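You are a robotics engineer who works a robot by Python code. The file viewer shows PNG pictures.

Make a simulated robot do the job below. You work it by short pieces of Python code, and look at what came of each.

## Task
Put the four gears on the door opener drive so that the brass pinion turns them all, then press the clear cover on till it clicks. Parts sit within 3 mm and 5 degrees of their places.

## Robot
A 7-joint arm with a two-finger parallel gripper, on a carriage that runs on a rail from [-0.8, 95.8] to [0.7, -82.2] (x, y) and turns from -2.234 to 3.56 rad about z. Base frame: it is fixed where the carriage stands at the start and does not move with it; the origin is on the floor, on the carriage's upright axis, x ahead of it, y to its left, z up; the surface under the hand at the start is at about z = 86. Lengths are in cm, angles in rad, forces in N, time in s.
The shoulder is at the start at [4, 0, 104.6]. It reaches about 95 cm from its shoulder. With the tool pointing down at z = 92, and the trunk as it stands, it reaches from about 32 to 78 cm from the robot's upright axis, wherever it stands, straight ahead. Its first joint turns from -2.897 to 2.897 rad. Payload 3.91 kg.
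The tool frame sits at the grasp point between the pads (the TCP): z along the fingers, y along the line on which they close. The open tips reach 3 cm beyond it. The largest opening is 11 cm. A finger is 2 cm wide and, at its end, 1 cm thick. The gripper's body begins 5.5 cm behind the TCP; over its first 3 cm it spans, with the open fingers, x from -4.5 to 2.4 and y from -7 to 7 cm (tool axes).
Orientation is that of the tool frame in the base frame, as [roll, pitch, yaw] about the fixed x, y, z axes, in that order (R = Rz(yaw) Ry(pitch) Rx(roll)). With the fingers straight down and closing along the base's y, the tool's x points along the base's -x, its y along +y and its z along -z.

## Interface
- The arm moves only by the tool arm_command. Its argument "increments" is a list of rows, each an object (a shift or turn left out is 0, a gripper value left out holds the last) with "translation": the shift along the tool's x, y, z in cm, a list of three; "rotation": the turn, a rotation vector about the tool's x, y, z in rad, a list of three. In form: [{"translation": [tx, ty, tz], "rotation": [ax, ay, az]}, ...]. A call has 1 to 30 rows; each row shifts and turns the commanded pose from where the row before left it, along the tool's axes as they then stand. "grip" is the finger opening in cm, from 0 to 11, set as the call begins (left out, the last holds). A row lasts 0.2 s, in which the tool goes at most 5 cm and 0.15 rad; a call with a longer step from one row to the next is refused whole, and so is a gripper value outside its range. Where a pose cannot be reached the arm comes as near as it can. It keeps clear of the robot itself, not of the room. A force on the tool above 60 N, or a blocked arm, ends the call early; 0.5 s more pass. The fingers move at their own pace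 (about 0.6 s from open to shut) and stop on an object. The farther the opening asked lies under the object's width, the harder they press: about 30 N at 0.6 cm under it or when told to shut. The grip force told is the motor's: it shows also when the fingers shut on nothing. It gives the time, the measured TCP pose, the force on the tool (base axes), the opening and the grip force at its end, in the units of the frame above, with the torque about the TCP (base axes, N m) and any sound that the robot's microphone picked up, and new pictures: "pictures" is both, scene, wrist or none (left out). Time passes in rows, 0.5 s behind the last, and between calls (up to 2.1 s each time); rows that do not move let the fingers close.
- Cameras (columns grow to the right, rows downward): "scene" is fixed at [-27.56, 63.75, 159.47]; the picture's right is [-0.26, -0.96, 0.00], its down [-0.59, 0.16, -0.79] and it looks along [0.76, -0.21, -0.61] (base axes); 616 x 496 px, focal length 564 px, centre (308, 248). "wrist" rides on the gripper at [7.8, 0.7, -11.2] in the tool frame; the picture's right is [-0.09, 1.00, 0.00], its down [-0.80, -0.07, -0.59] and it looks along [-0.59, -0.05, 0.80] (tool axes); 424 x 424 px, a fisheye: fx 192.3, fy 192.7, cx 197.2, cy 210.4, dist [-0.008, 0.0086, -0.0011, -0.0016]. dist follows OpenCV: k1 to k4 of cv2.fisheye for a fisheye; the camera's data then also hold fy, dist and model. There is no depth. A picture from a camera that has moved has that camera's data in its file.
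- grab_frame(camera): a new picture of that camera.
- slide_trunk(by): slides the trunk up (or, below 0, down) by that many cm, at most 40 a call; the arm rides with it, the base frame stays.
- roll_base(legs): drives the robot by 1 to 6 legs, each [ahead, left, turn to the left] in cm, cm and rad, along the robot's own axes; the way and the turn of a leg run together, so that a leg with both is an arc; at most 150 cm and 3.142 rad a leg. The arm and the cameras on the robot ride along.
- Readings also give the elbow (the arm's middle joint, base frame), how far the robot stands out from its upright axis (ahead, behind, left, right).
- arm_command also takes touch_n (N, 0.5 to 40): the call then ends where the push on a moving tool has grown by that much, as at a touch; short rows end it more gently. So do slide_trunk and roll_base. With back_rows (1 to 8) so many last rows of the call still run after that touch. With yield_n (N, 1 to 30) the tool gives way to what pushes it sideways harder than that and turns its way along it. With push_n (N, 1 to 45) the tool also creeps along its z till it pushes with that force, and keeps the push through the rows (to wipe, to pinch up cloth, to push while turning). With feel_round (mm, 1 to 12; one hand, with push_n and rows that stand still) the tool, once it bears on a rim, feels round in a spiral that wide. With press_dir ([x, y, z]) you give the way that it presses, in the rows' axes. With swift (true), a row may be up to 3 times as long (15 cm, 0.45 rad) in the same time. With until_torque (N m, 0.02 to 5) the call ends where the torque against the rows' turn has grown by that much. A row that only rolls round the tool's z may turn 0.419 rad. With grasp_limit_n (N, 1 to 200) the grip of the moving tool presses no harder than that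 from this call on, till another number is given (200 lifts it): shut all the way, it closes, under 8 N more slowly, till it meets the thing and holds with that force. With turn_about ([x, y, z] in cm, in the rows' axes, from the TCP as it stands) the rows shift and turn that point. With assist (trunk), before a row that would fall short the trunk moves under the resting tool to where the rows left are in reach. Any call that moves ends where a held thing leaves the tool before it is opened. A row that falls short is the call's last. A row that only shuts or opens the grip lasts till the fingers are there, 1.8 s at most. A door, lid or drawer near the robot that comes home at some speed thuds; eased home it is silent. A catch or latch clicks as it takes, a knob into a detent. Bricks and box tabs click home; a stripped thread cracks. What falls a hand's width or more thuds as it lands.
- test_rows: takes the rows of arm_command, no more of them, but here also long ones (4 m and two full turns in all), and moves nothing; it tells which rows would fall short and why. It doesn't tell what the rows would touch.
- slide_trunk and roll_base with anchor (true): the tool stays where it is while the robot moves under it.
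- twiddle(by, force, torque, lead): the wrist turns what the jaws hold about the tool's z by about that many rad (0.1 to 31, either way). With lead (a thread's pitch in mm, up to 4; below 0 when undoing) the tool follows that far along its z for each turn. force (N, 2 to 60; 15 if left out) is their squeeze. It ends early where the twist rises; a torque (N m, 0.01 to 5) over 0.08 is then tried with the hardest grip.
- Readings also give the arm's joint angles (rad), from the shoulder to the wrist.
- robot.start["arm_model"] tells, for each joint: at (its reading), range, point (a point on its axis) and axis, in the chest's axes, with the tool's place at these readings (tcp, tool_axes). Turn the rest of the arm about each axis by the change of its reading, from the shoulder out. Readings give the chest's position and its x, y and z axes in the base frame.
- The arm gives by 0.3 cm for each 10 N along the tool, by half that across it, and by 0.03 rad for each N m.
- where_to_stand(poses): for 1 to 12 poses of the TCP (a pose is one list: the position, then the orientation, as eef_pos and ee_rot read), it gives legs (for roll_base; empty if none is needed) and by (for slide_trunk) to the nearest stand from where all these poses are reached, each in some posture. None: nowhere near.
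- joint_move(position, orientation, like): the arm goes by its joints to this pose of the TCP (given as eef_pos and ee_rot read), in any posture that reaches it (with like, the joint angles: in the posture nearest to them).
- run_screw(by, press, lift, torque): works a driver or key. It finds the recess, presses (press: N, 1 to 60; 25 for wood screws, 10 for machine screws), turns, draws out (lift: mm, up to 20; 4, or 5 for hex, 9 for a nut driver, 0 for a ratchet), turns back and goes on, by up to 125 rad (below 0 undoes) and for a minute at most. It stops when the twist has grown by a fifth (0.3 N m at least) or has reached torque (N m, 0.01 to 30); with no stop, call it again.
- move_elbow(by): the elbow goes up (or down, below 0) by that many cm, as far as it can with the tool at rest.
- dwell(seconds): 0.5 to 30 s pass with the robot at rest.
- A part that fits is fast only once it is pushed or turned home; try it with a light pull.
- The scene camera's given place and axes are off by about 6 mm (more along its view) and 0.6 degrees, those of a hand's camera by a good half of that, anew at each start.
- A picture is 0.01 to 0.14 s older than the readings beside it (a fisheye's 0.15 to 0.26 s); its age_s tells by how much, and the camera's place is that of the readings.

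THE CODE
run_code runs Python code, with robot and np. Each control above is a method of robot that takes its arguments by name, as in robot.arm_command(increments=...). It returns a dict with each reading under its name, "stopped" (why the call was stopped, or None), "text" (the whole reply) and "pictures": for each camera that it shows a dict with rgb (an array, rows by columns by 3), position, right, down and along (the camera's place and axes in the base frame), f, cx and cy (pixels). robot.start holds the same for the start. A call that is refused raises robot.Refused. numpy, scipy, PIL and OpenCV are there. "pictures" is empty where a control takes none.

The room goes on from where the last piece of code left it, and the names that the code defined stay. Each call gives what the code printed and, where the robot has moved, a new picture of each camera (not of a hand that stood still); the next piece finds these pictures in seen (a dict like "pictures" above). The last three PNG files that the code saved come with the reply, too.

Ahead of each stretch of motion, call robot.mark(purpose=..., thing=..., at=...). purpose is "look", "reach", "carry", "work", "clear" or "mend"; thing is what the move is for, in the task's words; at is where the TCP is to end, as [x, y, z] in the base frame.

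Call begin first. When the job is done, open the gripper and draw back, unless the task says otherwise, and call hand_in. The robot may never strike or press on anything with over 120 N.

Request:
begin()

```text
The code runs in /workdir/runs/start0.
clock: 0.0
eef_pos: [40.92, 13.13, 119.62]
ee_rot: [-3.141, -0.001, -3.14]
wrist_force: [0.0, 0.2, 0.0]
wrist_torque: [-0.01, -0.01, -0.01]
finger_gap: 10.99
gripper_force: 0.0
joint angles: [-0.201, -0.017, 0.138, 1.763, 0.002, 1.395, 0.339]
elbow: [6.67, 0.82, 142.76]
trunk travel left (down, up): [-49.1, 9.9]
robot x, y, heading: [-0.48, 0.12, -0.002]
stands out: [45.9, 20.9, 116.9, 103.3]
chest position: [0.03, 0.09, 104.58]
chest axes: [[1.0, 0.0, 0.0], [0.0, 1.0, 0.0], [0.0, 0.0, 1.0]]
at 0 s; pictures: scene, wrist
```

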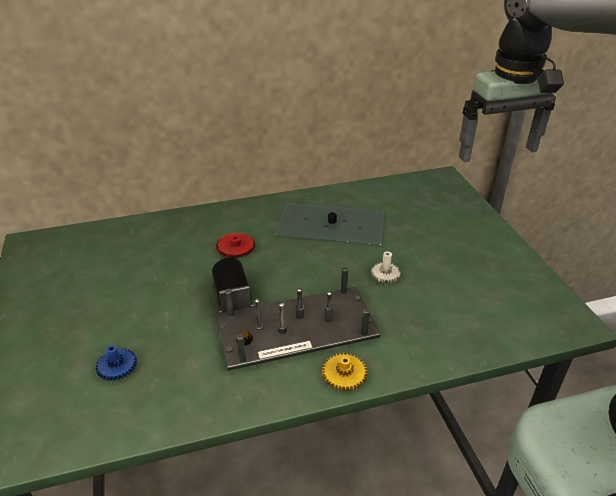

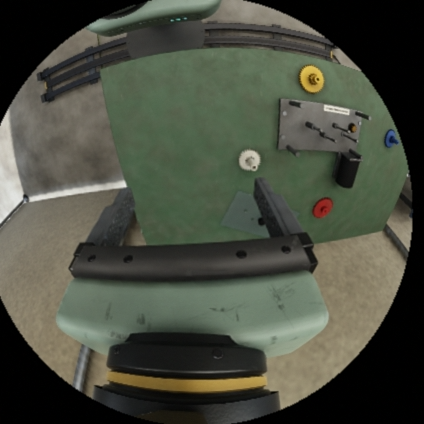

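```python
from PIL import Image
import cv2
print(robot.start.keys())
for k,v in robot.start['pictures'].items():
    print(k,{a:b for a,b in v.items() if a!='rgb'})
print(robot.start['arm_model'])
def crop(p,box,s,name):
    im=Image.fromarray(p['rgb'] if isinstance(p,dict) else p).crop(box)
    im=im.resize((im.width*s,im.height*s),Image.BICUBIC); im.save(name)
S0=robot.start['pictures']['scene'];W0=robot.start['pictures']['wrist']
crop(S0,(200,240,410,400),6,'a.png')
crop(W0,(210,50,420,240),6,'b.png')
crop(S0,(200,190,410,300),6,'c.png')
```

```text
dict_keys(['stopped', 'text', 'clock', 'eef_pos', 'ee_rot', 'wrist_force', 'wrist_torque', 'finger_gap', 'gripper_force', 'joint angles', 'elbow', 'trunk travel left (down, up)', 'robot x, y, heading', 'stands out', 'chest position', 'chest axes', 'pictures', 'arm_model'])
scene {'position': array([-27.56,  63.75, 159.47]), 'right': array([-0.2629, -0.9648,  0.    ]), 'down': array([-0.5915,  0.1612, -0.79  ]), 'along': array([ 0.7622, -0.2077, -0.6131]), 'f': 564.0, 'cx': 308.0, 'cy': 248.0, 'age_s': 0.101}
wrist {'position': array([ 32.98,  13.85, 130.71]), 'right': array([ 0.0874,  0.9962, -0.0017]), 'down': array([ 0.8019, -0.0693,  0.5935]), 'along': array([ 0.5911, -0.0532, -0.8049]), 'f': 192.3, 'cx': 197.2, 'cy': 210.4, 'fy': 192.7, 'dist': array([-0.008 ,  0.0086, -0.0011, -0.0016]), 'model': 'fisheye', 'age_s': 0.191}
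{'at': [-0.20141, -0.0171, 0.13823, 1.76331, 0.00227, 1.39522, 0.33929], 'range': [[-2.86234, 2.86234], [-1.46608, 2.05949], [-2.56563, 2.56563], [0.03491, 2.56563], [-2.86234, 2.86234], [-2.00713, 2.00713], [-3.00197, 3.00197]], 'point': [[4.0, 0.0, -16.0], [4.0, 0.0, 0.0], [3.81, -0.04, 11.4], [6.92, 1.13, 38.06], [18.24, 5.13, 39.77], [40.97, 13.15, 35.49], [40.97, 13.15, 28.49]], 'axis': [[0.0, 0.0, -1.0], [-0.2, 0.9798, 0.0], [-0.0168, -0.0034, 0.9999], [-0.3332, 0.9429, -0.0024], [0.9285, 0.3277, -0.1746], [-0.3328, 0.943, -0.0001], [0.0001, -0.0001, -1.0]], 'slides': [False, False, False, False, False, False, False], 'tcp': [40.97, 13.15, 14.99], 'tool_axes': [[-1.0, 0.0, -0.0001], [0.0, 1.0, -0.0001], [0.0001, -0.0001, -1.0]]}
at 0 s; pictures: a.png, b.png, c.png
```

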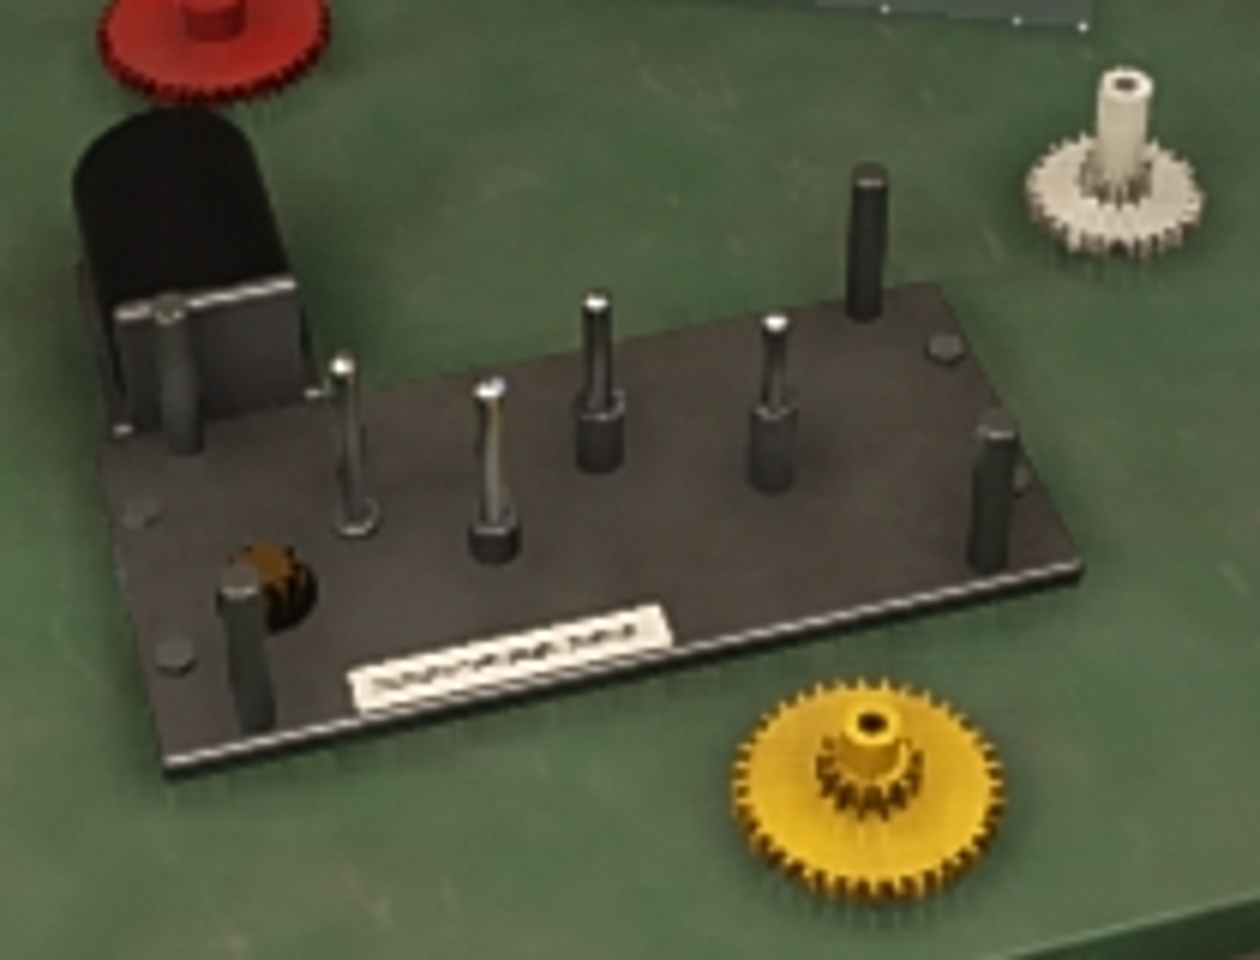

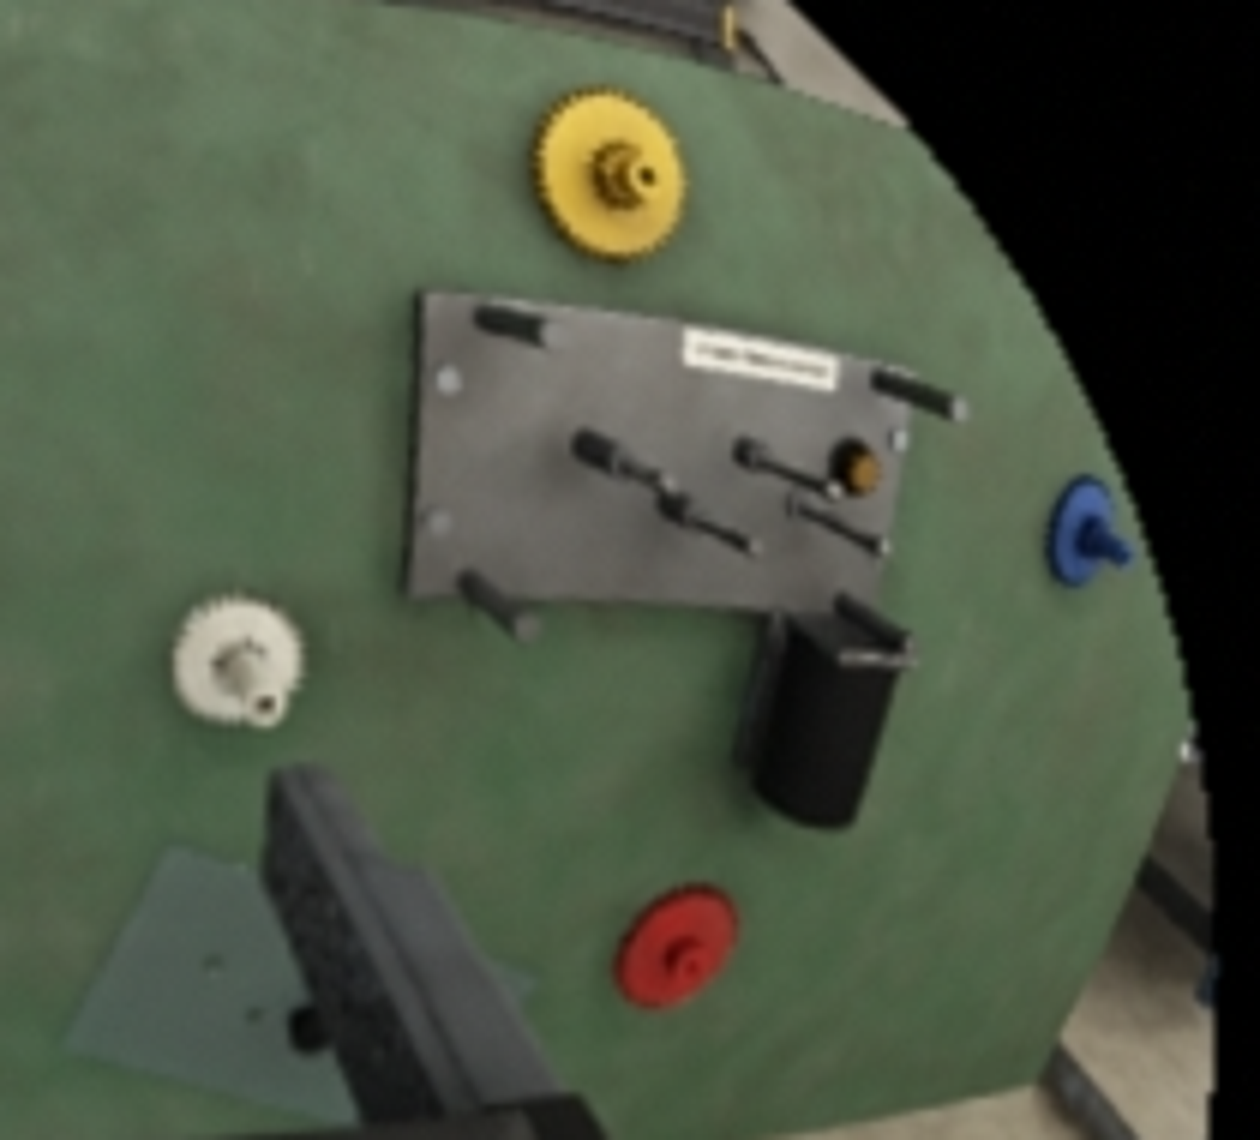

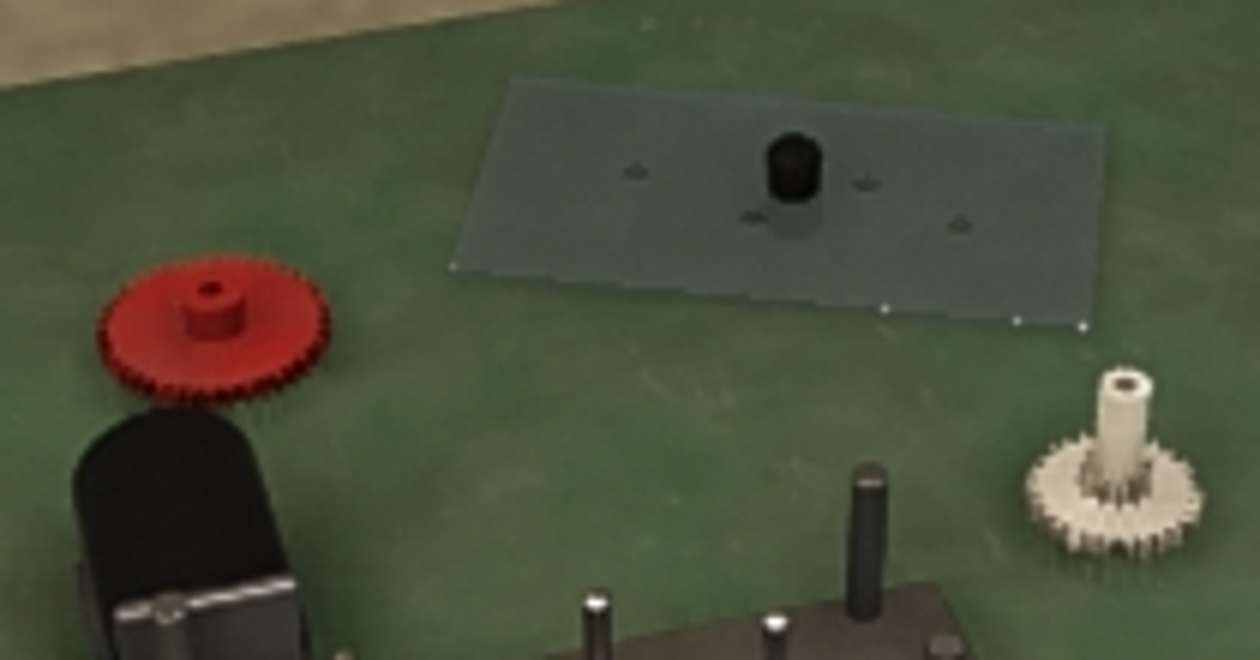

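```python
from scipy.spatial.transform import Rotation as Rot
from scipy.optimize import least_squares
np.set_printoptions(precision=3,suppress=True,linewidth=160)
def camR(p): return np.array([p['right'],p['down'],p['along']],float)
def proj(p,X):
    X=np.atleast_2d(np.array(X,float)); c=(X-p['position'])@camR(p).T
    if p.get('model')=='fisheye':
        r=np.hypot(c[:,0],c[:,1]); th=np.arctan2(r,c[:,2]); k=p['dist']
        td=th*(1+k[0]*th**2+k[1]*th**4+k[2]*th**6+k[3]*th**8); s=td/np.maximum(r,1e-9)
        return np.c_[p['cx']+p['f']*c[:,0]*s,p['cy']+p['fy']*c[:,1]*s]
    return np.c_[p['cx']+p['f']*c[:,0]/c[:,2],p['cy']+p['f']*c[:,1]/c[:,2]]
def ray(p,uv):
    u,v=uv
    if p.get('model')=='fisheye':
        a=(u-p['cx'])/p['f'];b=(v-p['cy'])/p['fy'];td=np.hypot(a,b);th=td;k=p['dist']
        for i in range(20): th=td/(1+k[0]*th**2+k[1]*th**4+k[2]*th**6+k[3]*th**8)
        d=np.array([a/td*np.sin(th),b/td*np.sin(th),np.cos(th)])
    else:
        d=np.array([(u-p['cx'])/p['f'],(v-p['cy'])/p['f'],1]);d/=np.linalg.norm(d)
    return camR(p).T@d
def onz(p,uv,z):
    d=ray(p,uv);o=np.array(p['position']);return o+d*(z-o[2])/d[2]
def tri(obs):
    A=np.zeros((3,3));b=np.zeros(3)
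    for p,uv in obs:
        d=ray(p,uv);M=np.eye(3)-np.outer(d,d);A+=M;b+=M@p['position']
    X=np.linalg.solve(A,b)
    return X,[np.round(proj(p,X)[0]-uv,1) for p,uv in obs]
def uc(x,y,box,s): return np.array([box[0]+(x+.5)/s-.5,box[1]+(y+.5)/s-.5])
A=lambda x,y:uc(x,y,(200,240),6);B=lambda x,y:uc(x,y,(210,50),6);C=lambda x,y:uc(x,y,(200,190),6)
pts0={'yel':(A(872,722),B(646,176)),'white':(A(1126,83),B(265,705)),'red':(C(210,288),B(692,966)),
's1':(A(342,364),B(882,545)),'s2':(A(489,386),B(833,489)),'s3':(A(596,299),B(752,545)),'s4':(A(775,321),B(668,484)),
'pFR':(A(997,424),B(550,330)),'pBR':(A(870,174),B(527,625)),'pFL':(A(239,577),B(958,408)),'pBL':(A(170,305),B(908,643)),
'cFR':(A(1083,565),B(424,293)),'cBR':(A(935,282),B(412,597)),'pin':(A(268,562),B(862,472)),'knob':(C(794,148),B(312,1035))}
for k,(a,b) in pts0.items(): print(k,*tri([(S0,a),(W0,b)]))
crop(S0,(85,330,150,390),12,'a.png')
fr=[robot.grab_frame(camera='scene') for i in range(2)]
print(fr[0].keys())
```

```text
yel [29.664 41.632 88.816] [array([1.9, 1.5]), array([1.1, 1.3])]
white [51.63  25.687 90.615] [array([1.9, 1.8]), array([1.4, 1.7])]
red [69.002 53.433 87.393] [array([0.8, 1.8]), array([0.5, 1.1])]
s1 [42.924 53.436 92.829] [array([1.4, 1.9]), array([0.9, 1.4])]
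s2 [40.784 49.611 93.003] [array([1.4, 1.8]), array([0.9, 1.4])]
s3 [43.616 45.724 92.886] [array([1.5, 1.9]), array([1. , 1.5])]
s4 [41.448 40.947 92.875] [array([1.4, 1.5]), array([1. , 1.3])]
pFR [36.341 35.737 92.091] [array([2.4, 2. ]), array([1.7, 1.9])]
pBR [47.758 35.866 92.102] [array([1.7, 1.9]), array([1.2, 1.7])]
pFL [36.25  57.641 92.152] [array([1.3, 1.7]), array([0.7, 1.1])]
pBL [47.661 57.725 91.928] [array([1.3, 2.1]), array([0.8, 1.4])]
cFR [35.656 33.019 86.449] [array([1.9, 1.3]), array([1.2, 1.3])]
cBR [48.577 33.188 86.412] [array([1.5, 1.5]), array([1. , 1.3])]
pin [40.776 56.322 87.731] [array([1.4, 1.7]), array([0.8, 1.1])]
knob [71.914 30.704 87.15 ] [array([1.5, 2.5]), array([1. , 1.9])]
dict_keys(['stopped', 'text', 'taken', 'pictures'])
at 0 s; pictures: a.png
```

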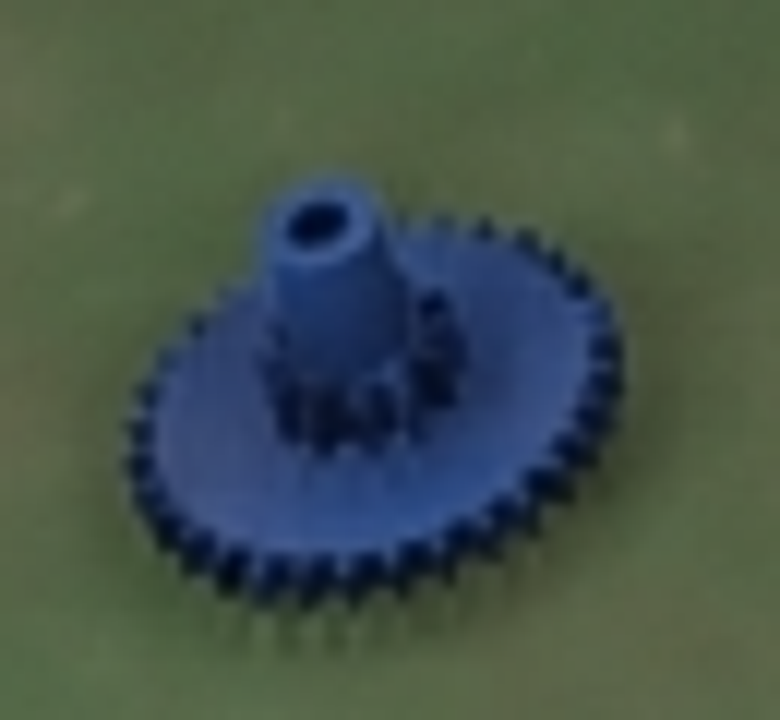

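```python
D=lambda x,y:uc(x,y,(85,330),12)
for n,a,b in [('white',A(1026,195),A(1205,195)),('yel',A(730,785),A(1006,780)),('red',C(97,330),C(331,315)),('blue',D(125,450),D(625,345))]:
    P,Q=onz(S0,a,86.4),onz(S0,b,86.4);print(n,(P+Q)/2,np.linalg.norm(P-Q))
print('blue top',[onz(S0,D(318,222),z) for z in (89,89.5,90)])
for q in [(513,78),(1105,128),(1085,328),(453,268),(636,171),(753,216),(866,183),(960,225)]: print(onz(S0,C(*q),86.0))
dn=[np.pi,0,np.pi]
poses=[[51.6,25.7,92]+dn,[29.7,41.6,90.5]+dn,[29.7,41.6,102]+dn,[69,53.4,89.5]+dn,[69,53.4,102]+dn,[40,77,91]+dn,[40,77,102]+dn,[72,30.7,89]+dn,[72,30.7,100]+dn,[43,53.4,94]+dn,[41.4,41,94]+dn]
print(robot.where_to_stand(poses=poses))
```

```text
white [51.608 26.088 86.4  ] 5.975296217072067
yel [29.979 41.859 86.4  ] 7.61245750819808
red [68.932 53.549 86.4  ] 8.287148133971767
blue [41.527 78.255 86.4  ] 6.7390036948667085
blue top [array([42.523, 78.515, 89.   ]), array([42.025, 78.41 , 89.5  ]), array([41.528, 78.305, 90.   ])]
[82.149 39.485 86.   ]
[72.701 18.204 86.   ]
[60.962 23.543 86.   ]
[70.422 44.534 86.   ]
[74.659 36.467 86.   ]
[70.671 33.017 86.   ]
[71.604 28.279 86.   ]
[68.096 25.754 86.   ]
{'stopped': None, 'text': 'legs: None\nby: None', 'legs': None, 'by': None, 'pictures': {}}
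at 0 s; pictures: scene, wrist
```

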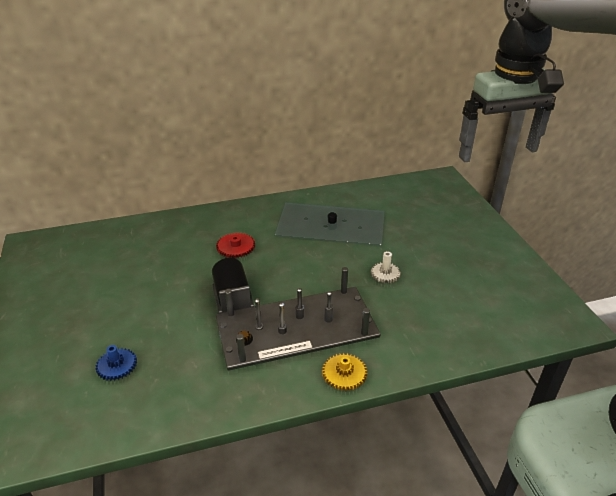

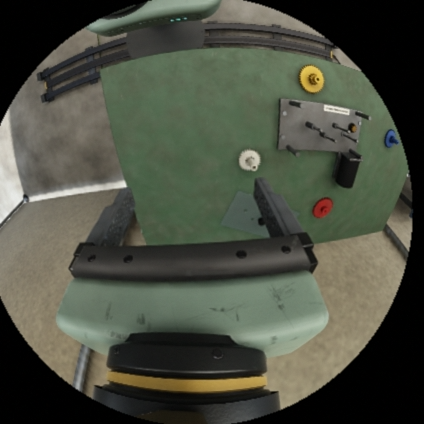

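```python
def wts(ps):
    r=robot.where_to_stand(poses=ps);return r['legs'],r['by']
for p in poses: print(p[:3],wts([p]))
print('no yellow',wts([poses[0]]+poses[3:]))
print('no yellow high',wts(poses[:2]+poses[3:]))
print('yel+shafts',wts(poses[1:3]+poses[9:]))
print('no red',wts(poses[:3]+poses[5:]))
```

```text
[51.6, 25.7, 92] ([], 0.0)
[29.7, 41.6, 90.5] ([], 0.0)
[29.7, 41.6, 102] ([], 0.0)
[69, 53.4, 89.5] ([[-0.37, 45.0, 0.0]], 0.0)
[69, 53.4, 102] ([[-0.37, 45.0, 0.0]], 0.0)
[40, 77, 91] ([[-0.25, 30.8, 0.0]], 0.0)
[40, 77, 102] ([[-0.31, 36.88, 0.0]], 0.0)
[72, 30.7, 89] ([[-0.19, 22.99, 0.0]], 0.0)
[72, 30.7, 100] ([[-0.19, 22.99, 0.0]], 0.0)
[43, 53.4, 94] ([[-0.12, 15.0, 0.0]], 0.0)
[41.4, 41, 94] ([], 0.0)
no yellow ([[-0.31, 36.88, 0.0]], 0.0)
no yellow high (None, None)
yel+shafts ([[-0.07, 8.31, 0.0]], 0.0)
no red ([[-0.25, 30.8, 0.0]], 0.0)
at 0 s; pictures: scene, wrist
```

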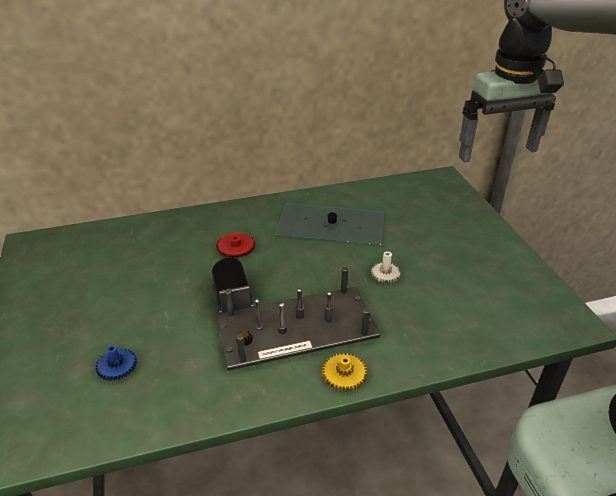

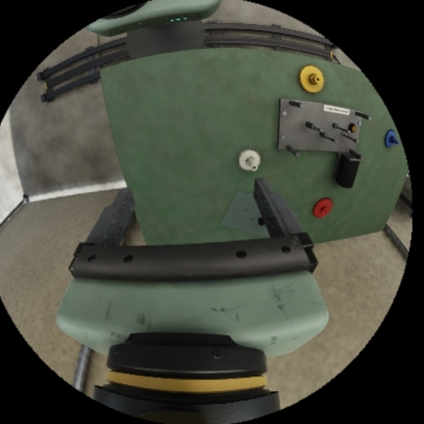

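```python
print(onz(S0,(0,478),85.6),onz(S0,(610,338),85.6))
robot.mark(purpose="reach",thing="white gear",at=[51.6,25.7,92])
r=robot.roll_base(legs=[[-0.25,30.8,0.0]]);print(r['text'])
def grab(c='wrist'): return robot.grab_frame(camera=c)['pictures'][c]
W1=grab();print({a:b for a,b in W1.items() if a!='rgb'})
crop(W1,(110,50,320,240),6,'b.png')
```

```text
[24.929 94.152 85.6  ] [25.111 -6.065 85.6  ]
clock: 2.2
eef_pos: [40.69, 43.53, 119.63]
ee_rot: [-3.141, 0.0, 3.137]
wrist_force: [0.1, 0.3, -0.2]
wrist_torque: [0.03, -0.04, 0.02]
finger_gap: 10.99
gripper_force: 0.0
joint angles: [-0.201, -0.017, 0.138, 1.763, 0.002, 1.395, 0.339]
elbow: [6.35, 31.84, 142.81]
trunk travel left (down, up): [-49.1, 9.9]
robot x, y, heading: [-0.41, 31.05, -0.001]
stands out: [46.0, 20.9, 86.2, 134.1]
chest position: [-0.16, 30.68, 104.76]
chest axes: [[1.0, -0.0056, -0.0002], [0.0056, 1.0, 0.0], [0.0002, 0.0, 1.0]]
{'position': array([ 32.97,  44.29, 130.81]), 'right': array([0.094, 0.996, 0.001]), 'down': array([ 0.801, -0.076,  0.594]), 'along': array([ 0.591, -0.056, -0.805]), 'f': 192.3, 'cx': 197.2, 'cy': 210.4, 'fy': 192.7, 'dist': array([-0.008,  0.009, -0.001, -0.002]), 'model': 'fisheye', 'age_s': 0.193}
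at 2 s; pictures: scene, wrist, b.png
```

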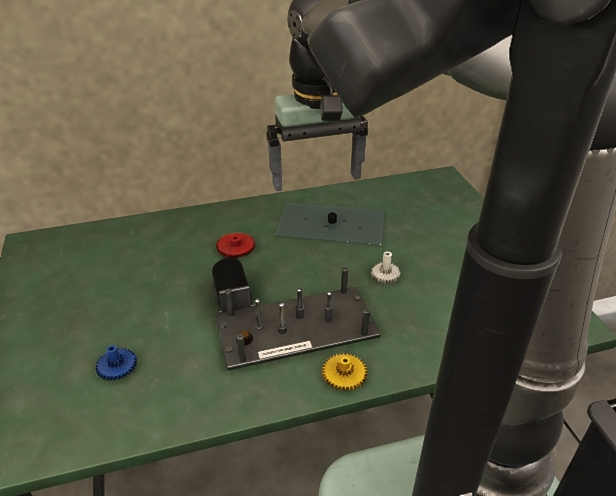

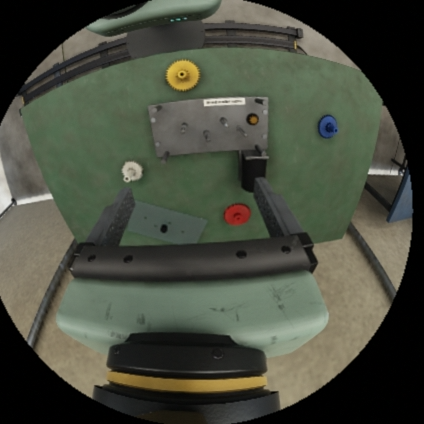

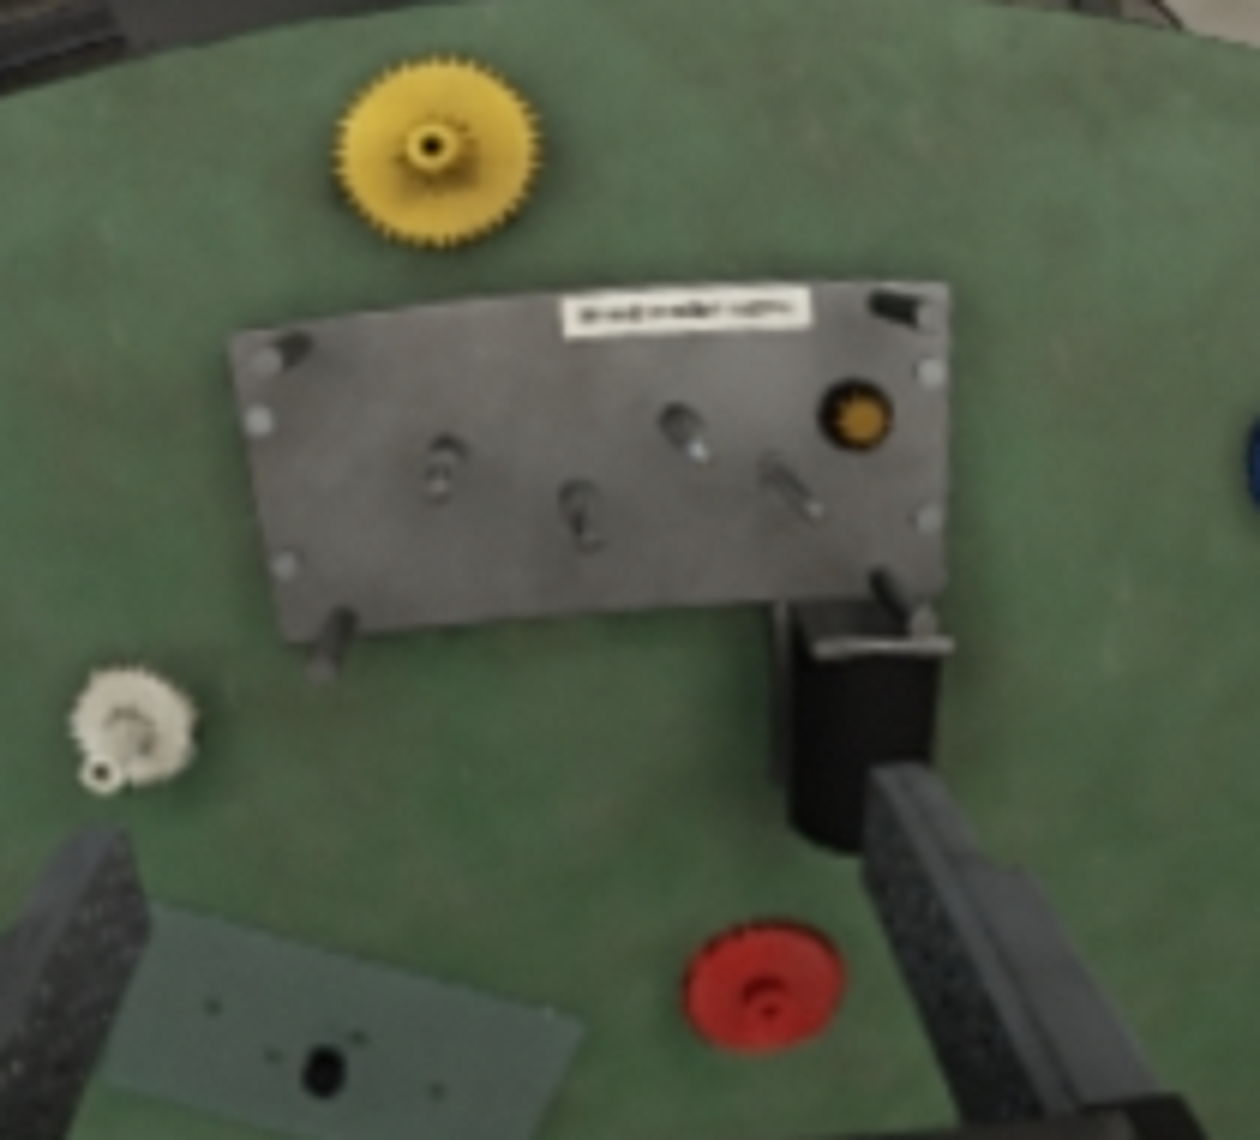

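```python
def stack(c='wrist',n=8):
    ps=[grab(c) for i in range(n)]
    p=dict(ps[-1]);a=np.array([q['rgb'] for q in ps],float);p['avg']=a.mean(0);p['rgb']=np.clip(p['avg']+.5,0,255).astype(np.uint8)
    p['sd']=a.std(0).mean();p['possd']=np.std([q['position'] for q in ps],0)
    p['tcp']=np.array(last['eef_pos']);p['rot']=np.array(last['ee_rot'])
    return p
last=r
W1=stack();print(W1['sd'],W1['possd']);S1=stack('scene')
def Rd(yaw=0): return Rot.from_euler('xyz',[np.pi,0,np.pi+yaw])
def meas(): return np.array(last['eef_pos'],float),Rot.from_euler('xyz',last['ee_rot'])
def mkrows(P,Rs,p0,R0):
    rows=[];p=p0;R=R0
    for q,Q in zip(P,Rs):
        rows.append({'translation':[float(x) for x in R.inv().apply(q-p)],'rotation':[float(x) for x in (R.inv()*Q).as_rotvec()]});p=q;R=Q
    return rows
def plan(way,R1=None,step=3.5,rstep=0.12,start=None,rad=4.0,ease=True,rspan=(0,1)):
    p0,R0=start if start else meas()
    R1=R0 if R1 is None else R1
    W=[p0]+[np.array(w,float) for w in way];pts=[W[0]]
    for i in range(1,len(W)-1):
        a=W[i-1]-W[i];b=W[i+1]-W[i];la,lb=np.linalg.norm(a),np.linalg.norm(b)
        d=min(rad,la*(1 if i==1 else .5),lb*(1 if i==len(W)-2 else .5))
        for t in np.linspace(0,1,12): pts.append(W[i]+a/la*d*(1-t)**2+b/lb*d*t**2)
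    pts.append(W[-1]);pts=np.array(pts);s=np.r_[0,np.cumsum(np.linalg.norm(np.diff(pts,axis=0),axis=1))]
    rv=(R0.inv()*R1).as_rotvec()
    for n in range(1,31):
        t=np.arange(1,n+1)/n
        u=0.35*t+0.65*(3*t**2-2*t**3) if ease else t
        ur=np.clip((u-rspan[0])/(rspan[1]-rspan[0]),0,1)
        if np.diff(np.r_[0,u]).max()*s[-1]<=step and np.diff(np.r_[0,ur]).max()*np.linalg.norm(rv)<=rstep: break
    P=np.array([np.interp(u*s[-1],s,pts[:,k]) for k in range(3)]).T
    return mkrows(P,[R0*Rot.from_rotvec(rv*x) for x in ur],p0,R0)
def show(r):
    print('t',r['clock'],'pos',r['eef_pos'],'rot',r['ee_rot'],'F',r['wrist_force'],'T',r['wrist_torque'],'gap',r['finger_gap'],r['gripper_force'],'stopped',r['stopped'])
    known=('clock','eef_pos','ee_rot','wrist_force','wrist_torque','finger_gap','gripper_force','elbow','trunk travel','robot x','stands out','chest')
    for l in r['text'].split('\n'):
        if not l.startswith(known): print('   ',l)
def cmd(rows,**k):
    global last
    last=robot.arm_command(increments=rows,**k);show(last);return last
rows=plan([[51.5,25.8,102],[51.5,25.8,96]],Rd(0))
print(robot.test_rows(increments=rows)['text'])
robot.mark(purpose="reach",thing="white gear",at=[51.5,25.8,96])
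cmd(rows,grip=4.0)
W2=stack();S2=stack('scene')
crop(W2,(130,60,400,260),5,'b.png')
```

```text
3.474300065911302 [0. 0. 0.]
every row is in reach
t 5.2 pos [51.57, 25.84, 96.01] rot [3.139, -0.001, 3.135] F [-0.2, -0.5, -0.9] T [0.0, -0.03, 0.0] gap 3.98 0.1 stopped None
    joint angles: [0.063, 0.417, -0.038, 1.888, 0.021, 0.838, -0.112]
    joints allow a turn about the tool's z of: [4.014, -3.84]
at 5 s; pictures: scene, wrist, b.png
```

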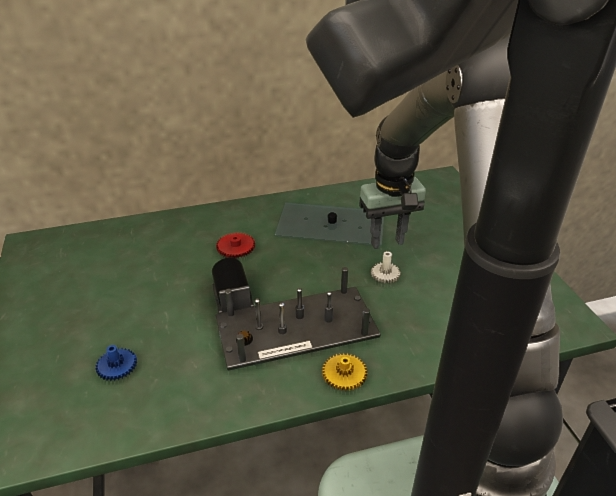

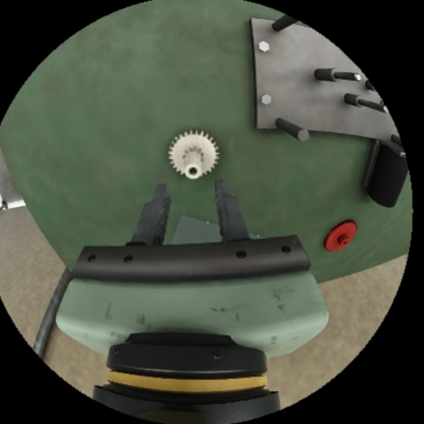

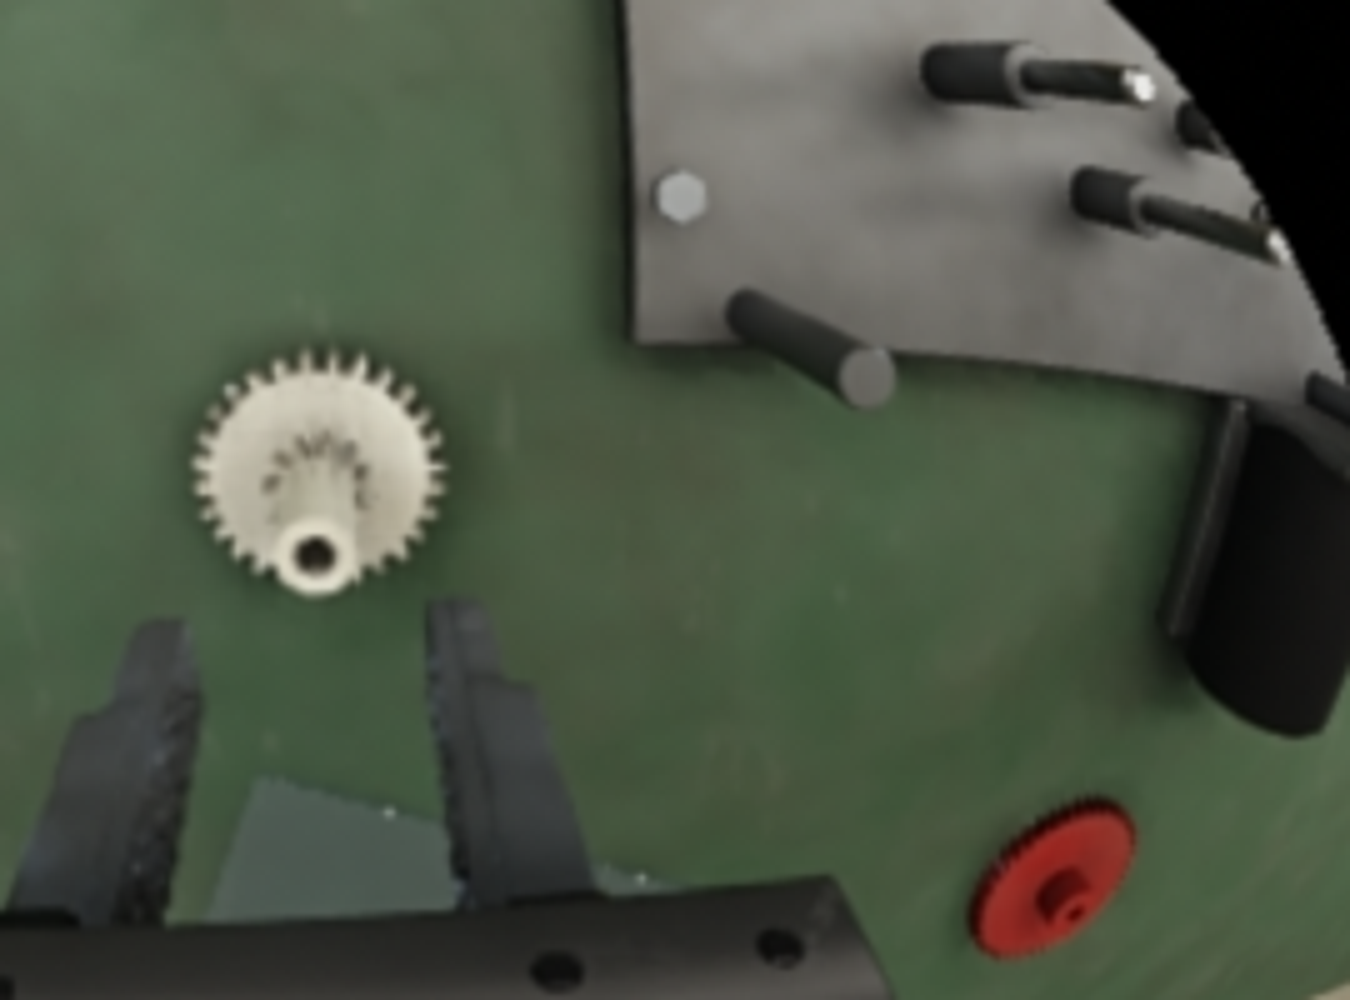

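```python
E=lambda x,y:uc(x,y,(130,60),5);F=lambda x,y:uc(x,y,(110,50),6)
print(tri([(W0,B(265,705)),(W1,F(101,773)),(W2,E(315,555))]))
print(tri([(W0,B(527,625)),(W1,F(323,667)),(W2,E(866,376))]))
print(tri([(W0,B(692,966)),(W1,F(769,1006)),(W2,E(1074,913))]))
for W in (W1,W2):
    R=Rot.from_euler('xyz',W['rot']);print(R.inv().apply(W['position']-W['tcp']),R.inv().apply(camR(W)))
R=Rot.from_euler('xyz',W2['rot'])
for y in (-3,-2,2,3):
    for x in (1,-1):
        print(x,y,(proj(W2,W2['tcp']+R.apply([x,y,3]))[0]+.5-[130,60])*5)
crop(W2,(140,120,250,230),11,'a.png');crop(W2,(235,0,375,150),8,'b.png');crop(S2,(355,190,425,290),11,'c.png')
```

```text
(array([51.181, 25.324, 90.671]), [array([0.1, 0.1]), array([ 0.1, -0.2]), array([-0.3,  0.1])])
(array([47.565, 35.555, 91.795]), [array([-0.4,  0.4]), array([ 0.1, -0.1]), array([ 0.8, -1. ])])
(array([68.535, 52.897, 87.395]), [array([-0.3,  0.1]), array([0. , 0.2]), array([ 0.5, -0.4])])
[  7.723   0.718 -11.18 ] [[-0.09   0.996 -0.001]
 [-0.801 -0.073 -0.594]
 [-0.591 -0.052  0.805]]
[  7.945   0.637 -11.19 ] [[-0.089  0.996  0.002]
 [-0.8   -0.07  -0.596]
 [-0.594 -0.054  0.803]]
1 -3 [160.069 595.194]
-1 -3 [180.818 694.986]
1 -2 [218.607 589.442]
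-1 -2 [236.029 690.493]
1 2 [460.849 570.368]
-1 2 [463.451 673.704]
1 3 [521.031 566.808]
-1 3 [519.945 669.962]
at 5 s; pictures: a.png, b.png, c.png
```

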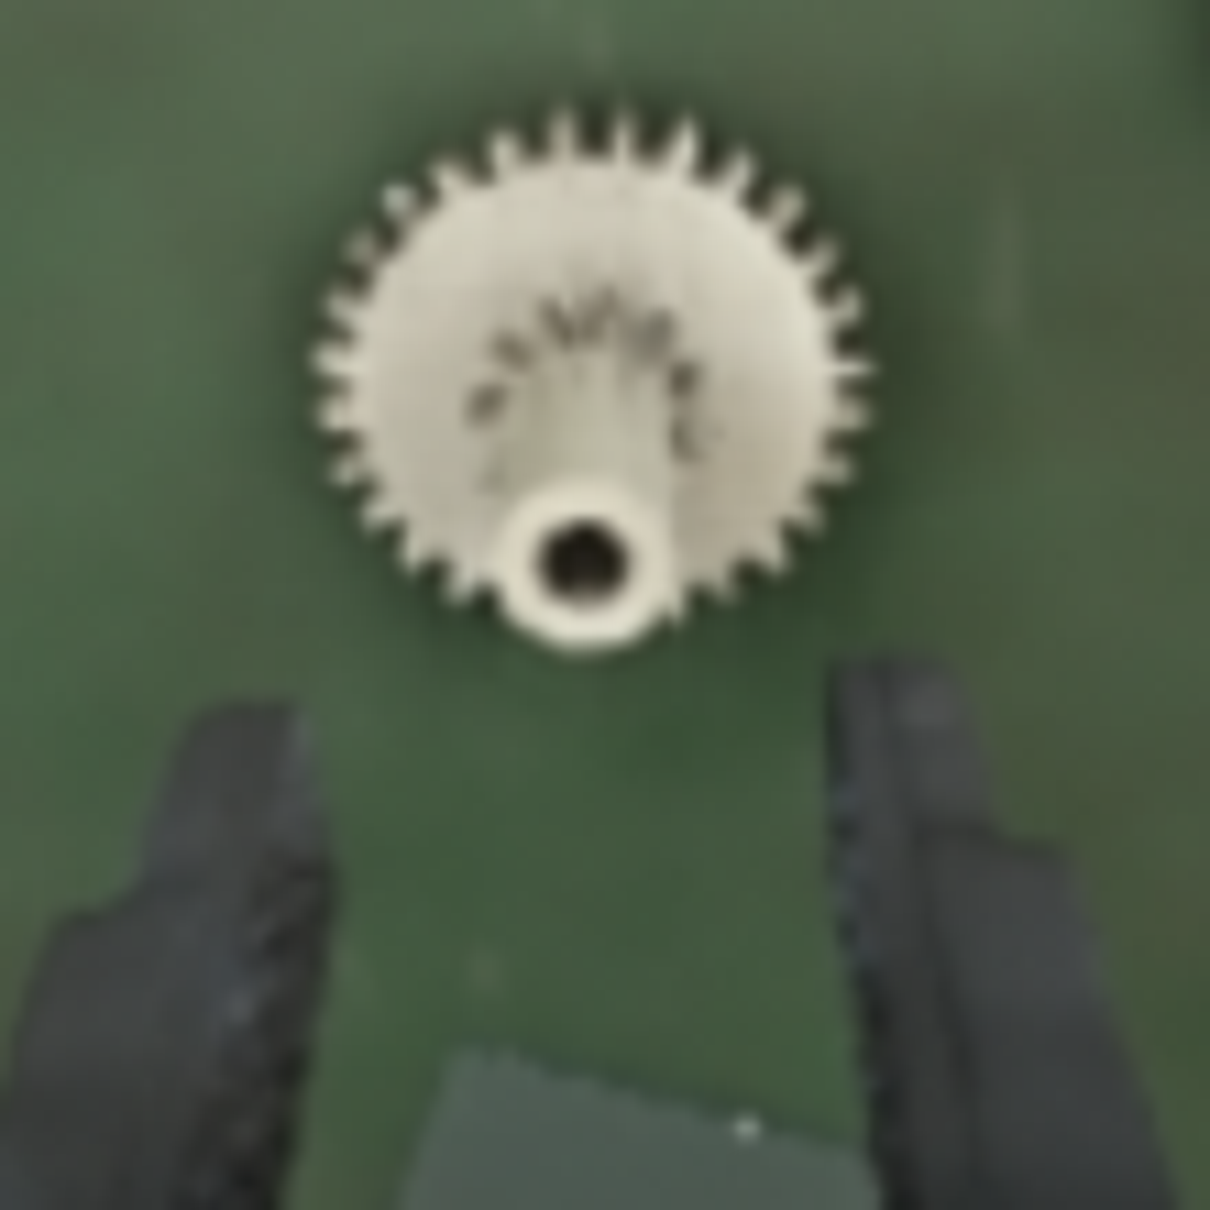

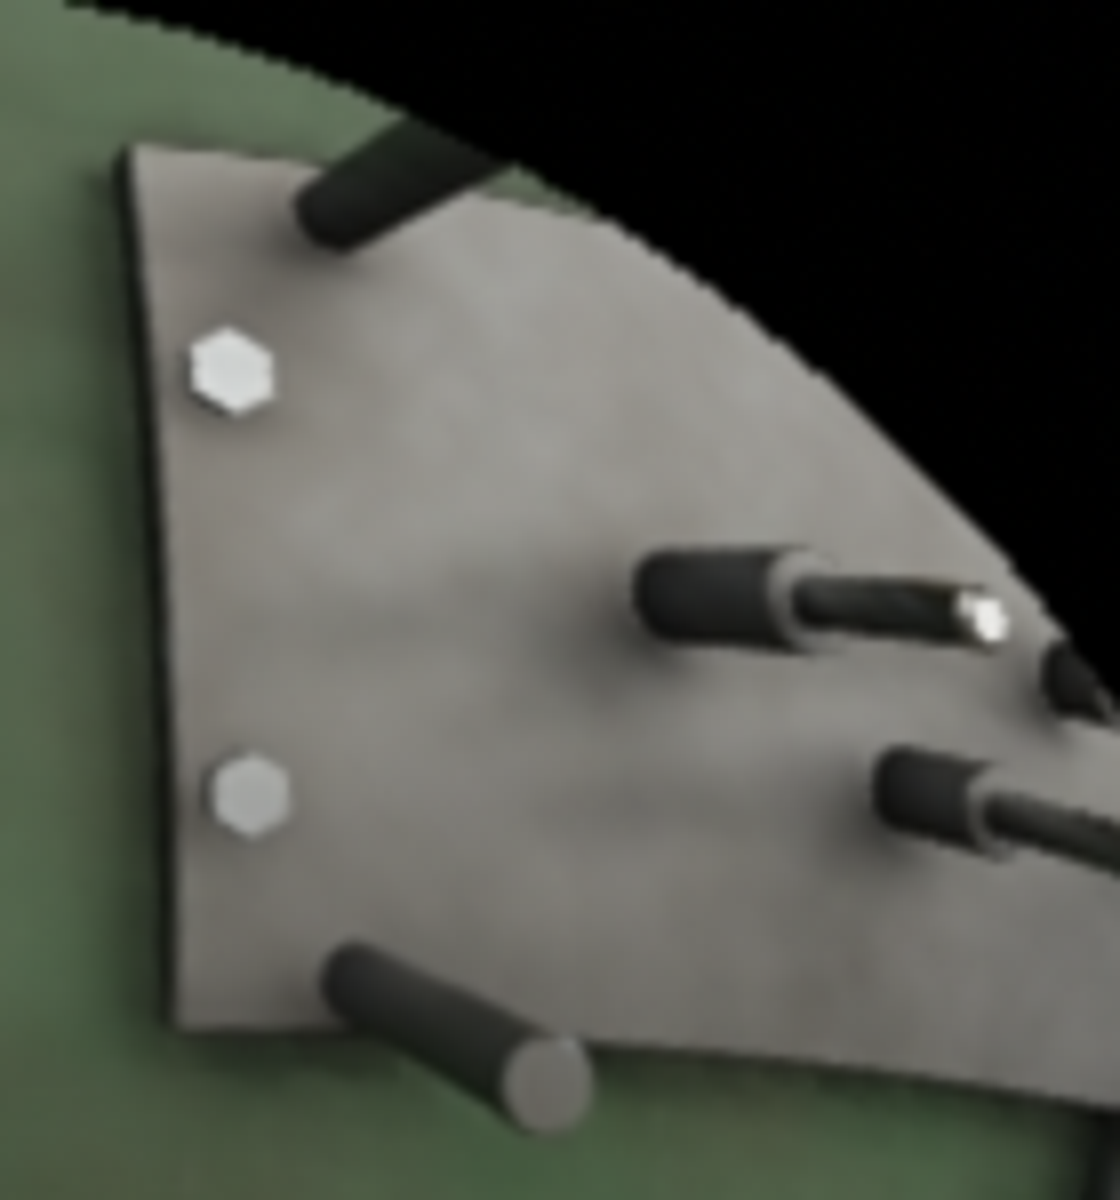

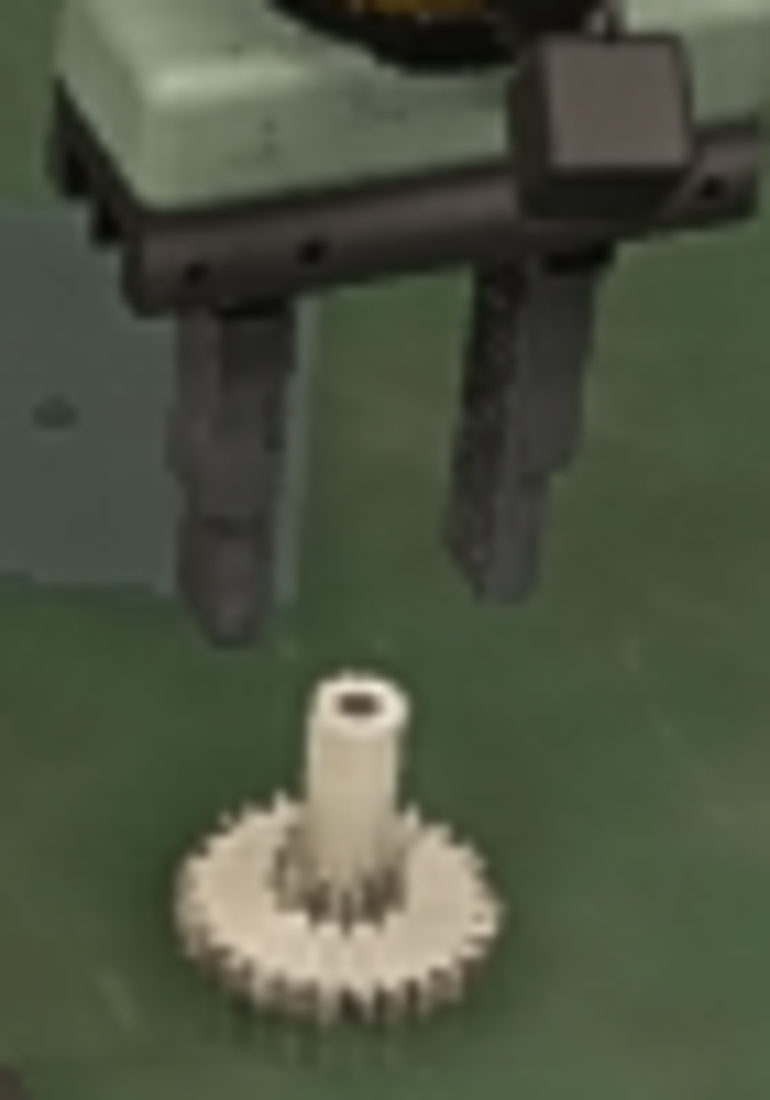

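```python
from PIL import ImageDraw
def view(p,box,s,name=None,gam=1.0,lo=0,hi=255,pts=None,lines=None):
    a=(p['avg'] if 'avg' in p else p['rgb'].astype(float))[box[1]:box[3],box[0]:box[2]]
    a=np.clip((a-lo)/(hi-lo),0,1)**gam*255
    a=cv2.resize(a.astype(np.float32),None,fx=s,fy=s,interpolation=cv2.INTER_CUBIC)
    im=Image.fromarray(np.clip(a,0,255).astype(np.uint8));d=ImageDraw.Draw(im)
    T=lambda X:(proj(p,X)+.5-np.array(box[:2]))*s-.5
    if pts is not None:
        for x,y in T(pts): d.ellipse([x-2,y-2,x+2,y+2],fill=(255,0,255))
    for L in lines or []: d.line([tuple(q) for q in T(L)],fill=(0,255,255),width=1)
    if name: im.save(name)
    return im
def mont(ims,name,cols=None):
    cols=cols or len(ims);w=max(i.width for i in ims);h=max(i.height for i in ims);rows=-(-len(ims)//cols)
    M=Image.new('RGB',(w*cols,h*rows))
    for k,i in enumerate(ims): M.paste(i,(k%cols*w,k//cols*h))
    M.save(name)
mont([view(W1,(95,170,145,220),12,hi=150),view(W1,(240,170,290,220),12,hi=150),view(W2,(135,170,185,220),12,hi=150),view(W2,(200,170,250,220),12,hi=150)],'a.png',2)
mont([view(S0,(450,115,560,170),10,hi=180),view(S1,(260,145,370,200),10,hi=180)],'b.png',1)
view(W1,(140,85,280,175),10,'c.png',lo=20,hi=190)
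```

```text
at 5 s; pictures: a.png, b.png, c.png
```

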